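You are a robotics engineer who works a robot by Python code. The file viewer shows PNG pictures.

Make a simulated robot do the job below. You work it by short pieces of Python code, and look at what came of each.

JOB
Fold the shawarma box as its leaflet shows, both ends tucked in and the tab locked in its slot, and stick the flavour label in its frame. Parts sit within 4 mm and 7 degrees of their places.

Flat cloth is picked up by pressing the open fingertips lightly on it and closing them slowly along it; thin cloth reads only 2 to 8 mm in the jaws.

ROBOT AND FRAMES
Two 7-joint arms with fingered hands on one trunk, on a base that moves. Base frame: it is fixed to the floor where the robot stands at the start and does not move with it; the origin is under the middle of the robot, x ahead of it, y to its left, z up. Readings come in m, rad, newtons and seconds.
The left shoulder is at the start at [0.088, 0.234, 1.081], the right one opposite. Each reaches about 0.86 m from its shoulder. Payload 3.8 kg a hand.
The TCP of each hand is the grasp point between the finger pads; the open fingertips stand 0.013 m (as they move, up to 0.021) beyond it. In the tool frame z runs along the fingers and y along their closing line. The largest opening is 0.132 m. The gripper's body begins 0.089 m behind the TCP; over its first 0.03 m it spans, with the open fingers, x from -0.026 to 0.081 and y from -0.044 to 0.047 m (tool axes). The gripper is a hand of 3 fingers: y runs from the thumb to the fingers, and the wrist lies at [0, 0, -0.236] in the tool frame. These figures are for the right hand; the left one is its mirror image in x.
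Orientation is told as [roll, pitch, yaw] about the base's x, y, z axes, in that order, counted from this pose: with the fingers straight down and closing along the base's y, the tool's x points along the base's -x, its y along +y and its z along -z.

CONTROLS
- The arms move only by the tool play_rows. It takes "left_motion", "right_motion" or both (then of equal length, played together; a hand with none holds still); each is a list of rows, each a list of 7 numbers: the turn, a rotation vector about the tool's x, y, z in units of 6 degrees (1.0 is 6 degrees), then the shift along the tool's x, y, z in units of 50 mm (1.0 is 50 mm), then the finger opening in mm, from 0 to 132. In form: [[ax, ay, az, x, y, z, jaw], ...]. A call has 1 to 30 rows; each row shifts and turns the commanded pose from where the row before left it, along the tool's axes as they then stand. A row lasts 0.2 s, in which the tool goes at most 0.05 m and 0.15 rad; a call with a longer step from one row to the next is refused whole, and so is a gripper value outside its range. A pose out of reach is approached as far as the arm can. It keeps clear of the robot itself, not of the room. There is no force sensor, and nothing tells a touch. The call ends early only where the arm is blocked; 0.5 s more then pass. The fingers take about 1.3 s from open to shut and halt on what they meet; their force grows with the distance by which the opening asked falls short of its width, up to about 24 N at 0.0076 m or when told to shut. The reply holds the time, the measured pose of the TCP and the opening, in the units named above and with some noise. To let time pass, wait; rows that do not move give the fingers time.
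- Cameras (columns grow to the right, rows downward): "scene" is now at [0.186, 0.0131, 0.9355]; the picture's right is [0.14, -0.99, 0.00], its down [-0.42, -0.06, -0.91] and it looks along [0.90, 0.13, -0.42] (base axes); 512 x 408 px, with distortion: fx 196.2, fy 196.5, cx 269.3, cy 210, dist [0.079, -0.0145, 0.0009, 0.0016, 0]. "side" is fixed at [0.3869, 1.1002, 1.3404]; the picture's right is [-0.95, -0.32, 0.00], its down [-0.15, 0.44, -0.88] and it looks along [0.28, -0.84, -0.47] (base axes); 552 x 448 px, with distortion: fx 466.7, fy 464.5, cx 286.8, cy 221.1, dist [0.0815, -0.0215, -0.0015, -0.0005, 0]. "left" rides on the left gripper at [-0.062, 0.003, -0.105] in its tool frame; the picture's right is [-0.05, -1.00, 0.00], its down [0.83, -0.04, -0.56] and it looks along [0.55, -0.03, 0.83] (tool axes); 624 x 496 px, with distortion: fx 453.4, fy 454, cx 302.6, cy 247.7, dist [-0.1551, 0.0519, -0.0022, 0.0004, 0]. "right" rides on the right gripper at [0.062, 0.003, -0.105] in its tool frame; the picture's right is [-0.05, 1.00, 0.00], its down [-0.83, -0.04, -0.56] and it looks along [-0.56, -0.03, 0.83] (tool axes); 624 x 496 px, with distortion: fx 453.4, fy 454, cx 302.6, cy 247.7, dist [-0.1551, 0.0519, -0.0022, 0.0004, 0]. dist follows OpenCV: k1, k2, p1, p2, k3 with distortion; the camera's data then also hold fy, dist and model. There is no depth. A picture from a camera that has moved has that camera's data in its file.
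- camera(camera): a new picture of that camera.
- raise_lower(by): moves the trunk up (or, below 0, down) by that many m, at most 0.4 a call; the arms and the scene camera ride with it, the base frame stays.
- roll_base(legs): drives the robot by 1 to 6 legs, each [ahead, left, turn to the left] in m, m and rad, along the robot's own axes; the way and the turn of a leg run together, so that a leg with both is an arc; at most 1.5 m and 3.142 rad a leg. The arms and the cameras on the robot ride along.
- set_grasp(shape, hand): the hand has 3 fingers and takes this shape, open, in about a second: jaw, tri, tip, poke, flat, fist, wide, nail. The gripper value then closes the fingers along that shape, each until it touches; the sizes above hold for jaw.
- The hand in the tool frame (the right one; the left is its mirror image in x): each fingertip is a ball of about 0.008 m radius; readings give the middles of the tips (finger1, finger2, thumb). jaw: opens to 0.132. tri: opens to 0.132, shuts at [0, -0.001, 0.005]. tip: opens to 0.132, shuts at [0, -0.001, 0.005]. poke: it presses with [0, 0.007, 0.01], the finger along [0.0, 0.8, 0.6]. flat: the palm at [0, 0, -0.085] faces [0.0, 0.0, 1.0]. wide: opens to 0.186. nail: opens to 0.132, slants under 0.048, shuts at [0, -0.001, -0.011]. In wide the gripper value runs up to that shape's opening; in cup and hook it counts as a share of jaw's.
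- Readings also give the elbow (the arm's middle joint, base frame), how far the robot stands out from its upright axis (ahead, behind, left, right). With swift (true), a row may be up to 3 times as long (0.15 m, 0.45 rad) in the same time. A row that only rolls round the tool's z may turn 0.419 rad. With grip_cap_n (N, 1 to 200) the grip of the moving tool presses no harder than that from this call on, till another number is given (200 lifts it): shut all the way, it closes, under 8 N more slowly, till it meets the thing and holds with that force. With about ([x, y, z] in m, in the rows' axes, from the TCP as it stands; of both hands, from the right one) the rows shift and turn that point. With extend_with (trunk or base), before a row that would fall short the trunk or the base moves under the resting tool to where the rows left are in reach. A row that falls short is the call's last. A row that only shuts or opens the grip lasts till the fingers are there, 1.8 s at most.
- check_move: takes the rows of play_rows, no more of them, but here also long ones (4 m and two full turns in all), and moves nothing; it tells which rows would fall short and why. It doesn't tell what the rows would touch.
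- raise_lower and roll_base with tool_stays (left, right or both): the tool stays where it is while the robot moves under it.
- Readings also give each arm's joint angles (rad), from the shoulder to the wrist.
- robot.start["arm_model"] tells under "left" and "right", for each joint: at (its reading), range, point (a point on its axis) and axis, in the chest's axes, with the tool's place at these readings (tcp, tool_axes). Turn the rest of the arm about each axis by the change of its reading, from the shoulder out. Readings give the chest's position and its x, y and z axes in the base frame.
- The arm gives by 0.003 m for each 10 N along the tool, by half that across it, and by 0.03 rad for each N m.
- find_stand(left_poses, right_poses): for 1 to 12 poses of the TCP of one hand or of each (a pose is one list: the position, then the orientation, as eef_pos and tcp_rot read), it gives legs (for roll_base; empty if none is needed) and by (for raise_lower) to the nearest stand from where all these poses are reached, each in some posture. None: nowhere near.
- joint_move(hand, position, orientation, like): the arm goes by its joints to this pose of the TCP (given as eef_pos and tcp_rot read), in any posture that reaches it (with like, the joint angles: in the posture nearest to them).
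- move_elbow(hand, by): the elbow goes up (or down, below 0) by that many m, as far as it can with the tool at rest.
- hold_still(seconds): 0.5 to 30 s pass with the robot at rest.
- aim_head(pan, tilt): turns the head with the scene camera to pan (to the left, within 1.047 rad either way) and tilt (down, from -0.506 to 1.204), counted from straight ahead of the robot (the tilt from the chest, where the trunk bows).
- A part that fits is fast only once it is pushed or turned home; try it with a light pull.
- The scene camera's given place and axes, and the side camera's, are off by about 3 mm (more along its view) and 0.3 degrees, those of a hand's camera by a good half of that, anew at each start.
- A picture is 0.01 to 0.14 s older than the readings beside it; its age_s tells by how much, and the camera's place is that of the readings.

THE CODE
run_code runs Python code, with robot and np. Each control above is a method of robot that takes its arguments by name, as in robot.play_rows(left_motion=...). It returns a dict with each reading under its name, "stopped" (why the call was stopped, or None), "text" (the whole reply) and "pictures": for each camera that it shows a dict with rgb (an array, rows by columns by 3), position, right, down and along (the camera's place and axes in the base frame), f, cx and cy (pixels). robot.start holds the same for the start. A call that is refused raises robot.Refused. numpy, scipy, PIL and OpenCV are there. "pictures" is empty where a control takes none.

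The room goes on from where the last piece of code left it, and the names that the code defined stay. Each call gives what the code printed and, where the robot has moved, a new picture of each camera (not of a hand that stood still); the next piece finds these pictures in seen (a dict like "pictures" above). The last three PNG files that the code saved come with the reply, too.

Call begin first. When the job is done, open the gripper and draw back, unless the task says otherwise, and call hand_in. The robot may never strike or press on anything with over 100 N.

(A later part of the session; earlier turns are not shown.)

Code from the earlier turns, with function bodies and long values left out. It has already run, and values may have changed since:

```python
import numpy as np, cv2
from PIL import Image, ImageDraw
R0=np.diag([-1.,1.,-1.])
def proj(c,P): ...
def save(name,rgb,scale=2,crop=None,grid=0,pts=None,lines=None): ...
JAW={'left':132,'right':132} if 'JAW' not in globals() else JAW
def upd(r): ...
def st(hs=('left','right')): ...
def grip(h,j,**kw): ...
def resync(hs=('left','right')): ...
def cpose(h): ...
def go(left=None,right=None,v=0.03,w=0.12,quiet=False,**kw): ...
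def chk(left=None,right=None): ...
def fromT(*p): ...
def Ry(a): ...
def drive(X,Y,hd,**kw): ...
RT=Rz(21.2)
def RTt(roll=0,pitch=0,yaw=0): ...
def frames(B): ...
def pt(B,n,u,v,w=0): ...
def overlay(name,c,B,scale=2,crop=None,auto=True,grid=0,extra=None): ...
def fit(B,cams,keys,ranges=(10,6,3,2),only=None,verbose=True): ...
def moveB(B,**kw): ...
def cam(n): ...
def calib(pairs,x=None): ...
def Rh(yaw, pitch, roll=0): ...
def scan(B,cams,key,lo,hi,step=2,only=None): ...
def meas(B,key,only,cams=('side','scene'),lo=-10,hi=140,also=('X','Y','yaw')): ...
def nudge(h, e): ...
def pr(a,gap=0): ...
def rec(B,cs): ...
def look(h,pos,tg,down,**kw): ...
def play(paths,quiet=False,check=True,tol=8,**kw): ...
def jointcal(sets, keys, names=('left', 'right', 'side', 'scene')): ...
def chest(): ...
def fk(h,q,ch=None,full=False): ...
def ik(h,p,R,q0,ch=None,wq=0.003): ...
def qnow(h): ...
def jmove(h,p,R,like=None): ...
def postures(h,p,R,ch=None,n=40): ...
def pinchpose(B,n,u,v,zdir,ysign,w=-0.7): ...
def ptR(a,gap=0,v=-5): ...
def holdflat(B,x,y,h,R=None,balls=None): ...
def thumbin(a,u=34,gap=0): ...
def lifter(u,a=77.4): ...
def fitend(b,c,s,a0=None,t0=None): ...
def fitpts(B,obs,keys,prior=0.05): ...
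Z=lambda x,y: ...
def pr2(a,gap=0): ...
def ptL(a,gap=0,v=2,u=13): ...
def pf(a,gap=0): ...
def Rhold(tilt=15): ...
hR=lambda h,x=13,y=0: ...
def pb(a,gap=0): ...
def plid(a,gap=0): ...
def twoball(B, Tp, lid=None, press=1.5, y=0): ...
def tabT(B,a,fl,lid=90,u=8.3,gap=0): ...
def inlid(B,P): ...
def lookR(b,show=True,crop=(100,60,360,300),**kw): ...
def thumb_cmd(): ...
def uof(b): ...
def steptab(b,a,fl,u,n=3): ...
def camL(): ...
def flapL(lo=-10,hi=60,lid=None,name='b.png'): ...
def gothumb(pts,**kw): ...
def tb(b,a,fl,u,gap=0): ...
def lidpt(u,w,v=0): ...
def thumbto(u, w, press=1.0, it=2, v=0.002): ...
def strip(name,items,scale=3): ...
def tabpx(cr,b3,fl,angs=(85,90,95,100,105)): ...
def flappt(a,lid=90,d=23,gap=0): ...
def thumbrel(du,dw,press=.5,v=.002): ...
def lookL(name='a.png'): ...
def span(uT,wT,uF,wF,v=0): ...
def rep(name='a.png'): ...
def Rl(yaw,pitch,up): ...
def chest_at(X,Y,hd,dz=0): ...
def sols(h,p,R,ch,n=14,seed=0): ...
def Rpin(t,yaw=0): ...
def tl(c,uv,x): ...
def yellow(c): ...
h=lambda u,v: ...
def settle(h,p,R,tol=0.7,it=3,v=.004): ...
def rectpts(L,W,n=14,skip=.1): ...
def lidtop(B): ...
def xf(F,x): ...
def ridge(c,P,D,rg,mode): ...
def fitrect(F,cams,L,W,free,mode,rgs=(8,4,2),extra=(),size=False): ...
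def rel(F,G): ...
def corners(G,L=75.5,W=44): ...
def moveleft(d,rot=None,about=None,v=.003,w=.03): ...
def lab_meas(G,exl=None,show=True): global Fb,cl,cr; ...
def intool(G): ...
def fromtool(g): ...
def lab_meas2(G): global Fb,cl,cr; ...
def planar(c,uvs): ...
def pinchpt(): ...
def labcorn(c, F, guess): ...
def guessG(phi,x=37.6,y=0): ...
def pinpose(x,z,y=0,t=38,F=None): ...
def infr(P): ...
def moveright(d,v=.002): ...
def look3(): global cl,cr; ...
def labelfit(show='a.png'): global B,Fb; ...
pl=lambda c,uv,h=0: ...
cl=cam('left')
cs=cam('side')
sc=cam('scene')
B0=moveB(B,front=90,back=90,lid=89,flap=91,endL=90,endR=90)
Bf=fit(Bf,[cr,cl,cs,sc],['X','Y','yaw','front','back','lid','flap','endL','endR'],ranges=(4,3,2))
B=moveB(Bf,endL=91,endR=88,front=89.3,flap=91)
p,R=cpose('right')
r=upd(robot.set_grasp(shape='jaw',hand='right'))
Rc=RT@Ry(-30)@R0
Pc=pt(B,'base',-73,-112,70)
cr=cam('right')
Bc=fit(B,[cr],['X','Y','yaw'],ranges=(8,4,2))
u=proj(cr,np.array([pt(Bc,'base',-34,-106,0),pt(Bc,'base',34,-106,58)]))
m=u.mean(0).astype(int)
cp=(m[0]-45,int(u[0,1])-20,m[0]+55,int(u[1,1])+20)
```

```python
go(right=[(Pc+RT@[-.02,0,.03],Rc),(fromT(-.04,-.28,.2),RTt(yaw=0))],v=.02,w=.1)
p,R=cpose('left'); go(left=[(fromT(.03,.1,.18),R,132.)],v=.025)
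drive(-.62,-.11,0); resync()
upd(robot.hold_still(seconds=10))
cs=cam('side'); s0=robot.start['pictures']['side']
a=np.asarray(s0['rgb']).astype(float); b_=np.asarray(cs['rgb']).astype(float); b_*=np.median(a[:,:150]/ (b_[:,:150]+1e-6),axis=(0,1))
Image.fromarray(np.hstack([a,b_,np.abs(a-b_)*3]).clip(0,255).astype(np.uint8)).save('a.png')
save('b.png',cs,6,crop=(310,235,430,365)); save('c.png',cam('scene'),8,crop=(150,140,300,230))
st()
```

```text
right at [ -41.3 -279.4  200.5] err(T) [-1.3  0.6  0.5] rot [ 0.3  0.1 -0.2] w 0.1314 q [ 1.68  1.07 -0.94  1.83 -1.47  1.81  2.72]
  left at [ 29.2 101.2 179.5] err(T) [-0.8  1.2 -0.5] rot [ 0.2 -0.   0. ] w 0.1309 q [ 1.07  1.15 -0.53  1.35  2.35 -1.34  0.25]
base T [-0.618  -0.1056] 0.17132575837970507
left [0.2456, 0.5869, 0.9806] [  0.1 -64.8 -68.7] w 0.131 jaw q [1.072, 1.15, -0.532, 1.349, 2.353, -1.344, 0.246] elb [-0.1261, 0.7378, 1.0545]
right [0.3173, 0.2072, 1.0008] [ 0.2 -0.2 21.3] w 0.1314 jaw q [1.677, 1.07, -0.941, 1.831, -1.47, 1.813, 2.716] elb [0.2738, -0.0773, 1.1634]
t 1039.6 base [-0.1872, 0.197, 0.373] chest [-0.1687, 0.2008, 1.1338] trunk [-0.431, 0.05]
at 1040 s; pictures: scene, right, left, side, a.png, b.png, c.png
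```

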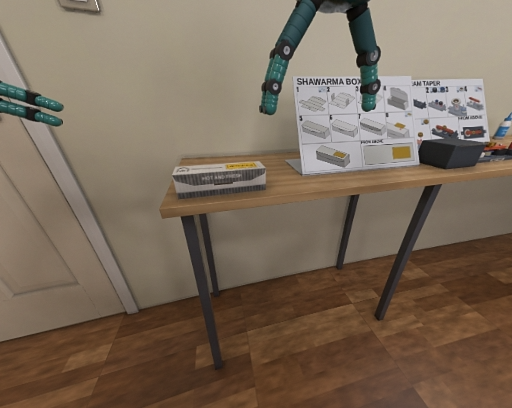

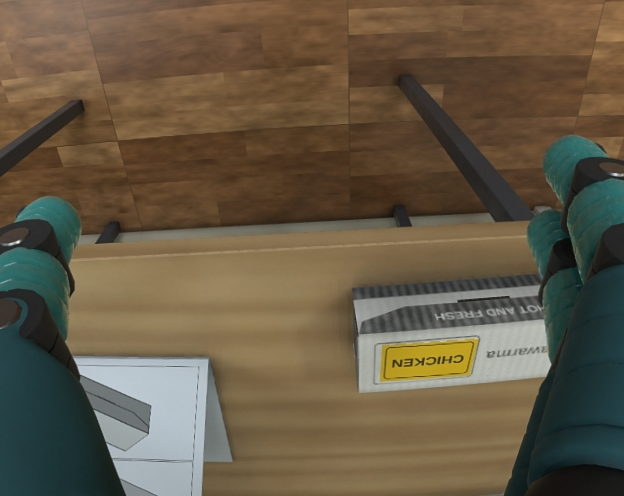

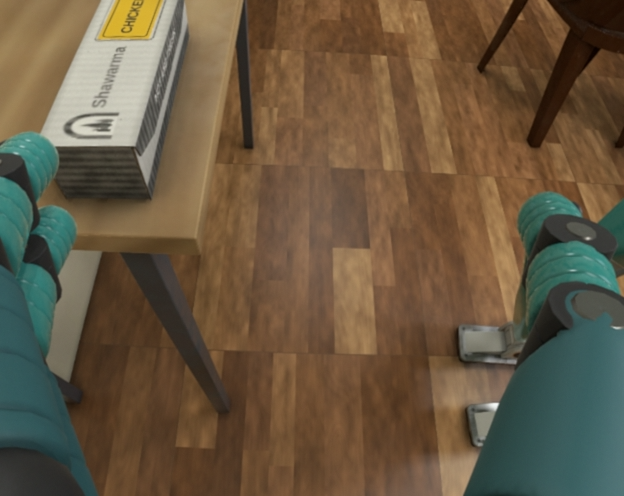

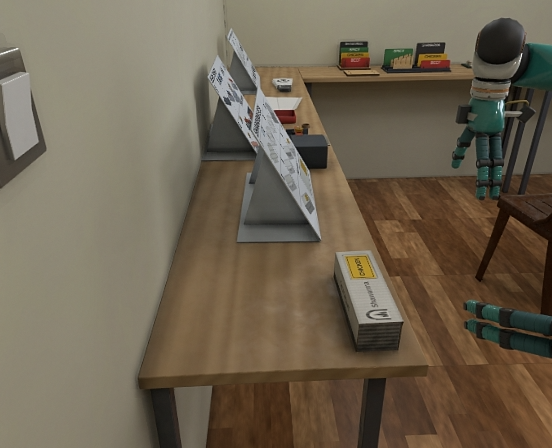

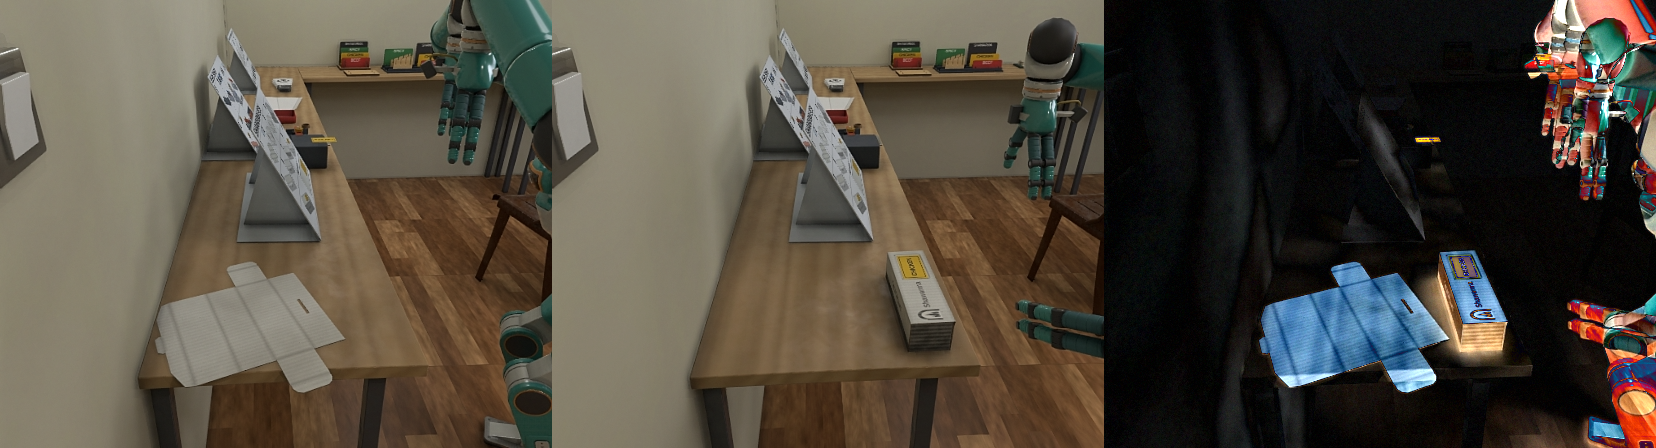

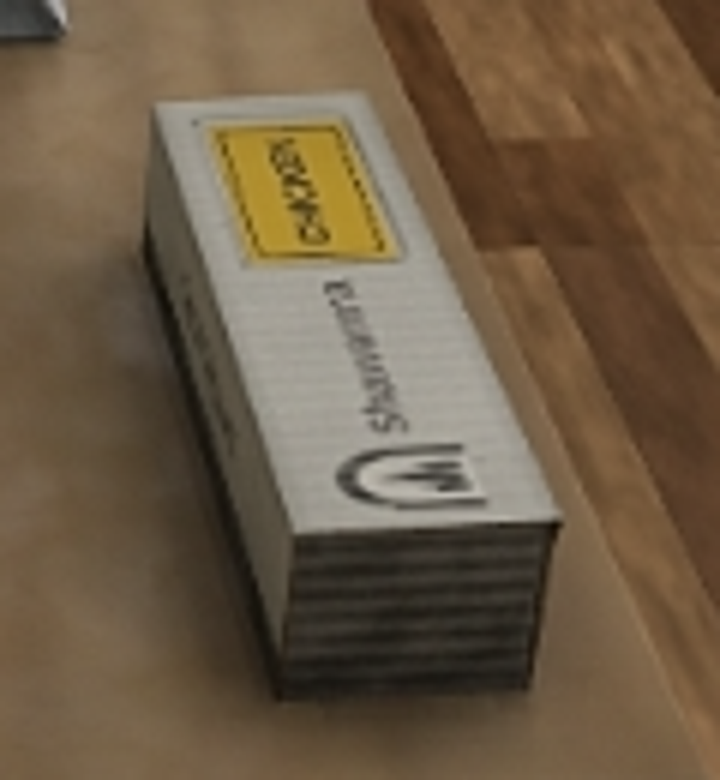

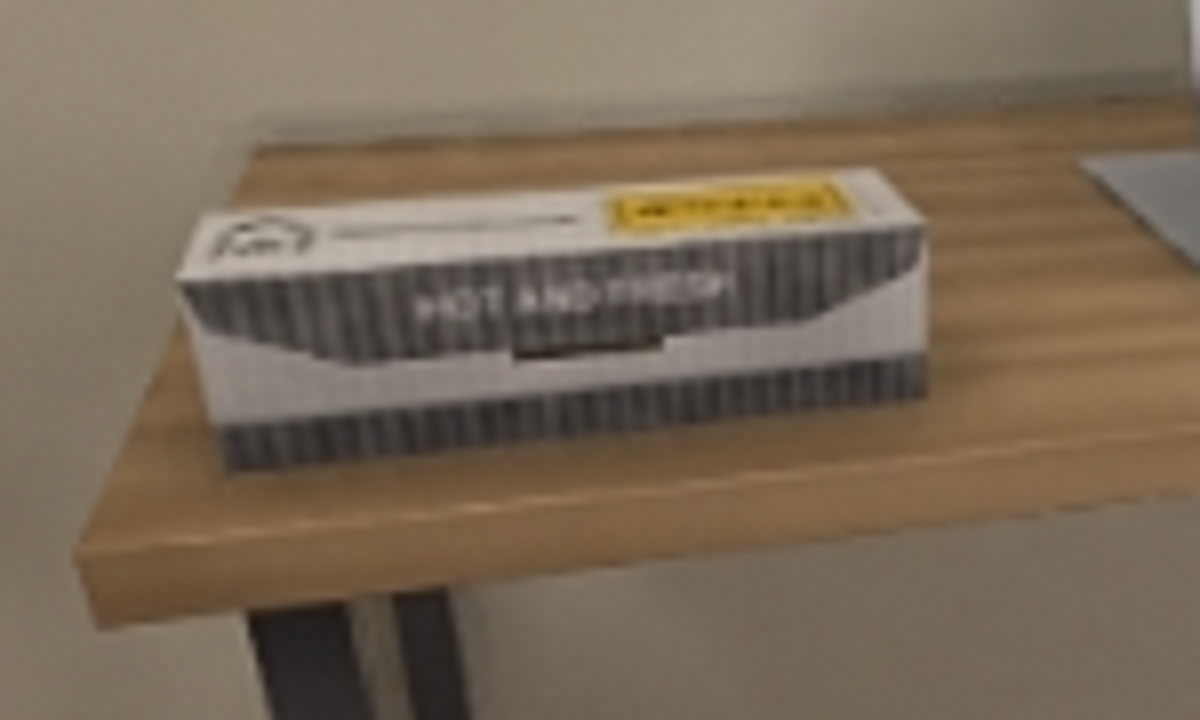

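Request:
hand_in()

```text
Handed in.
```

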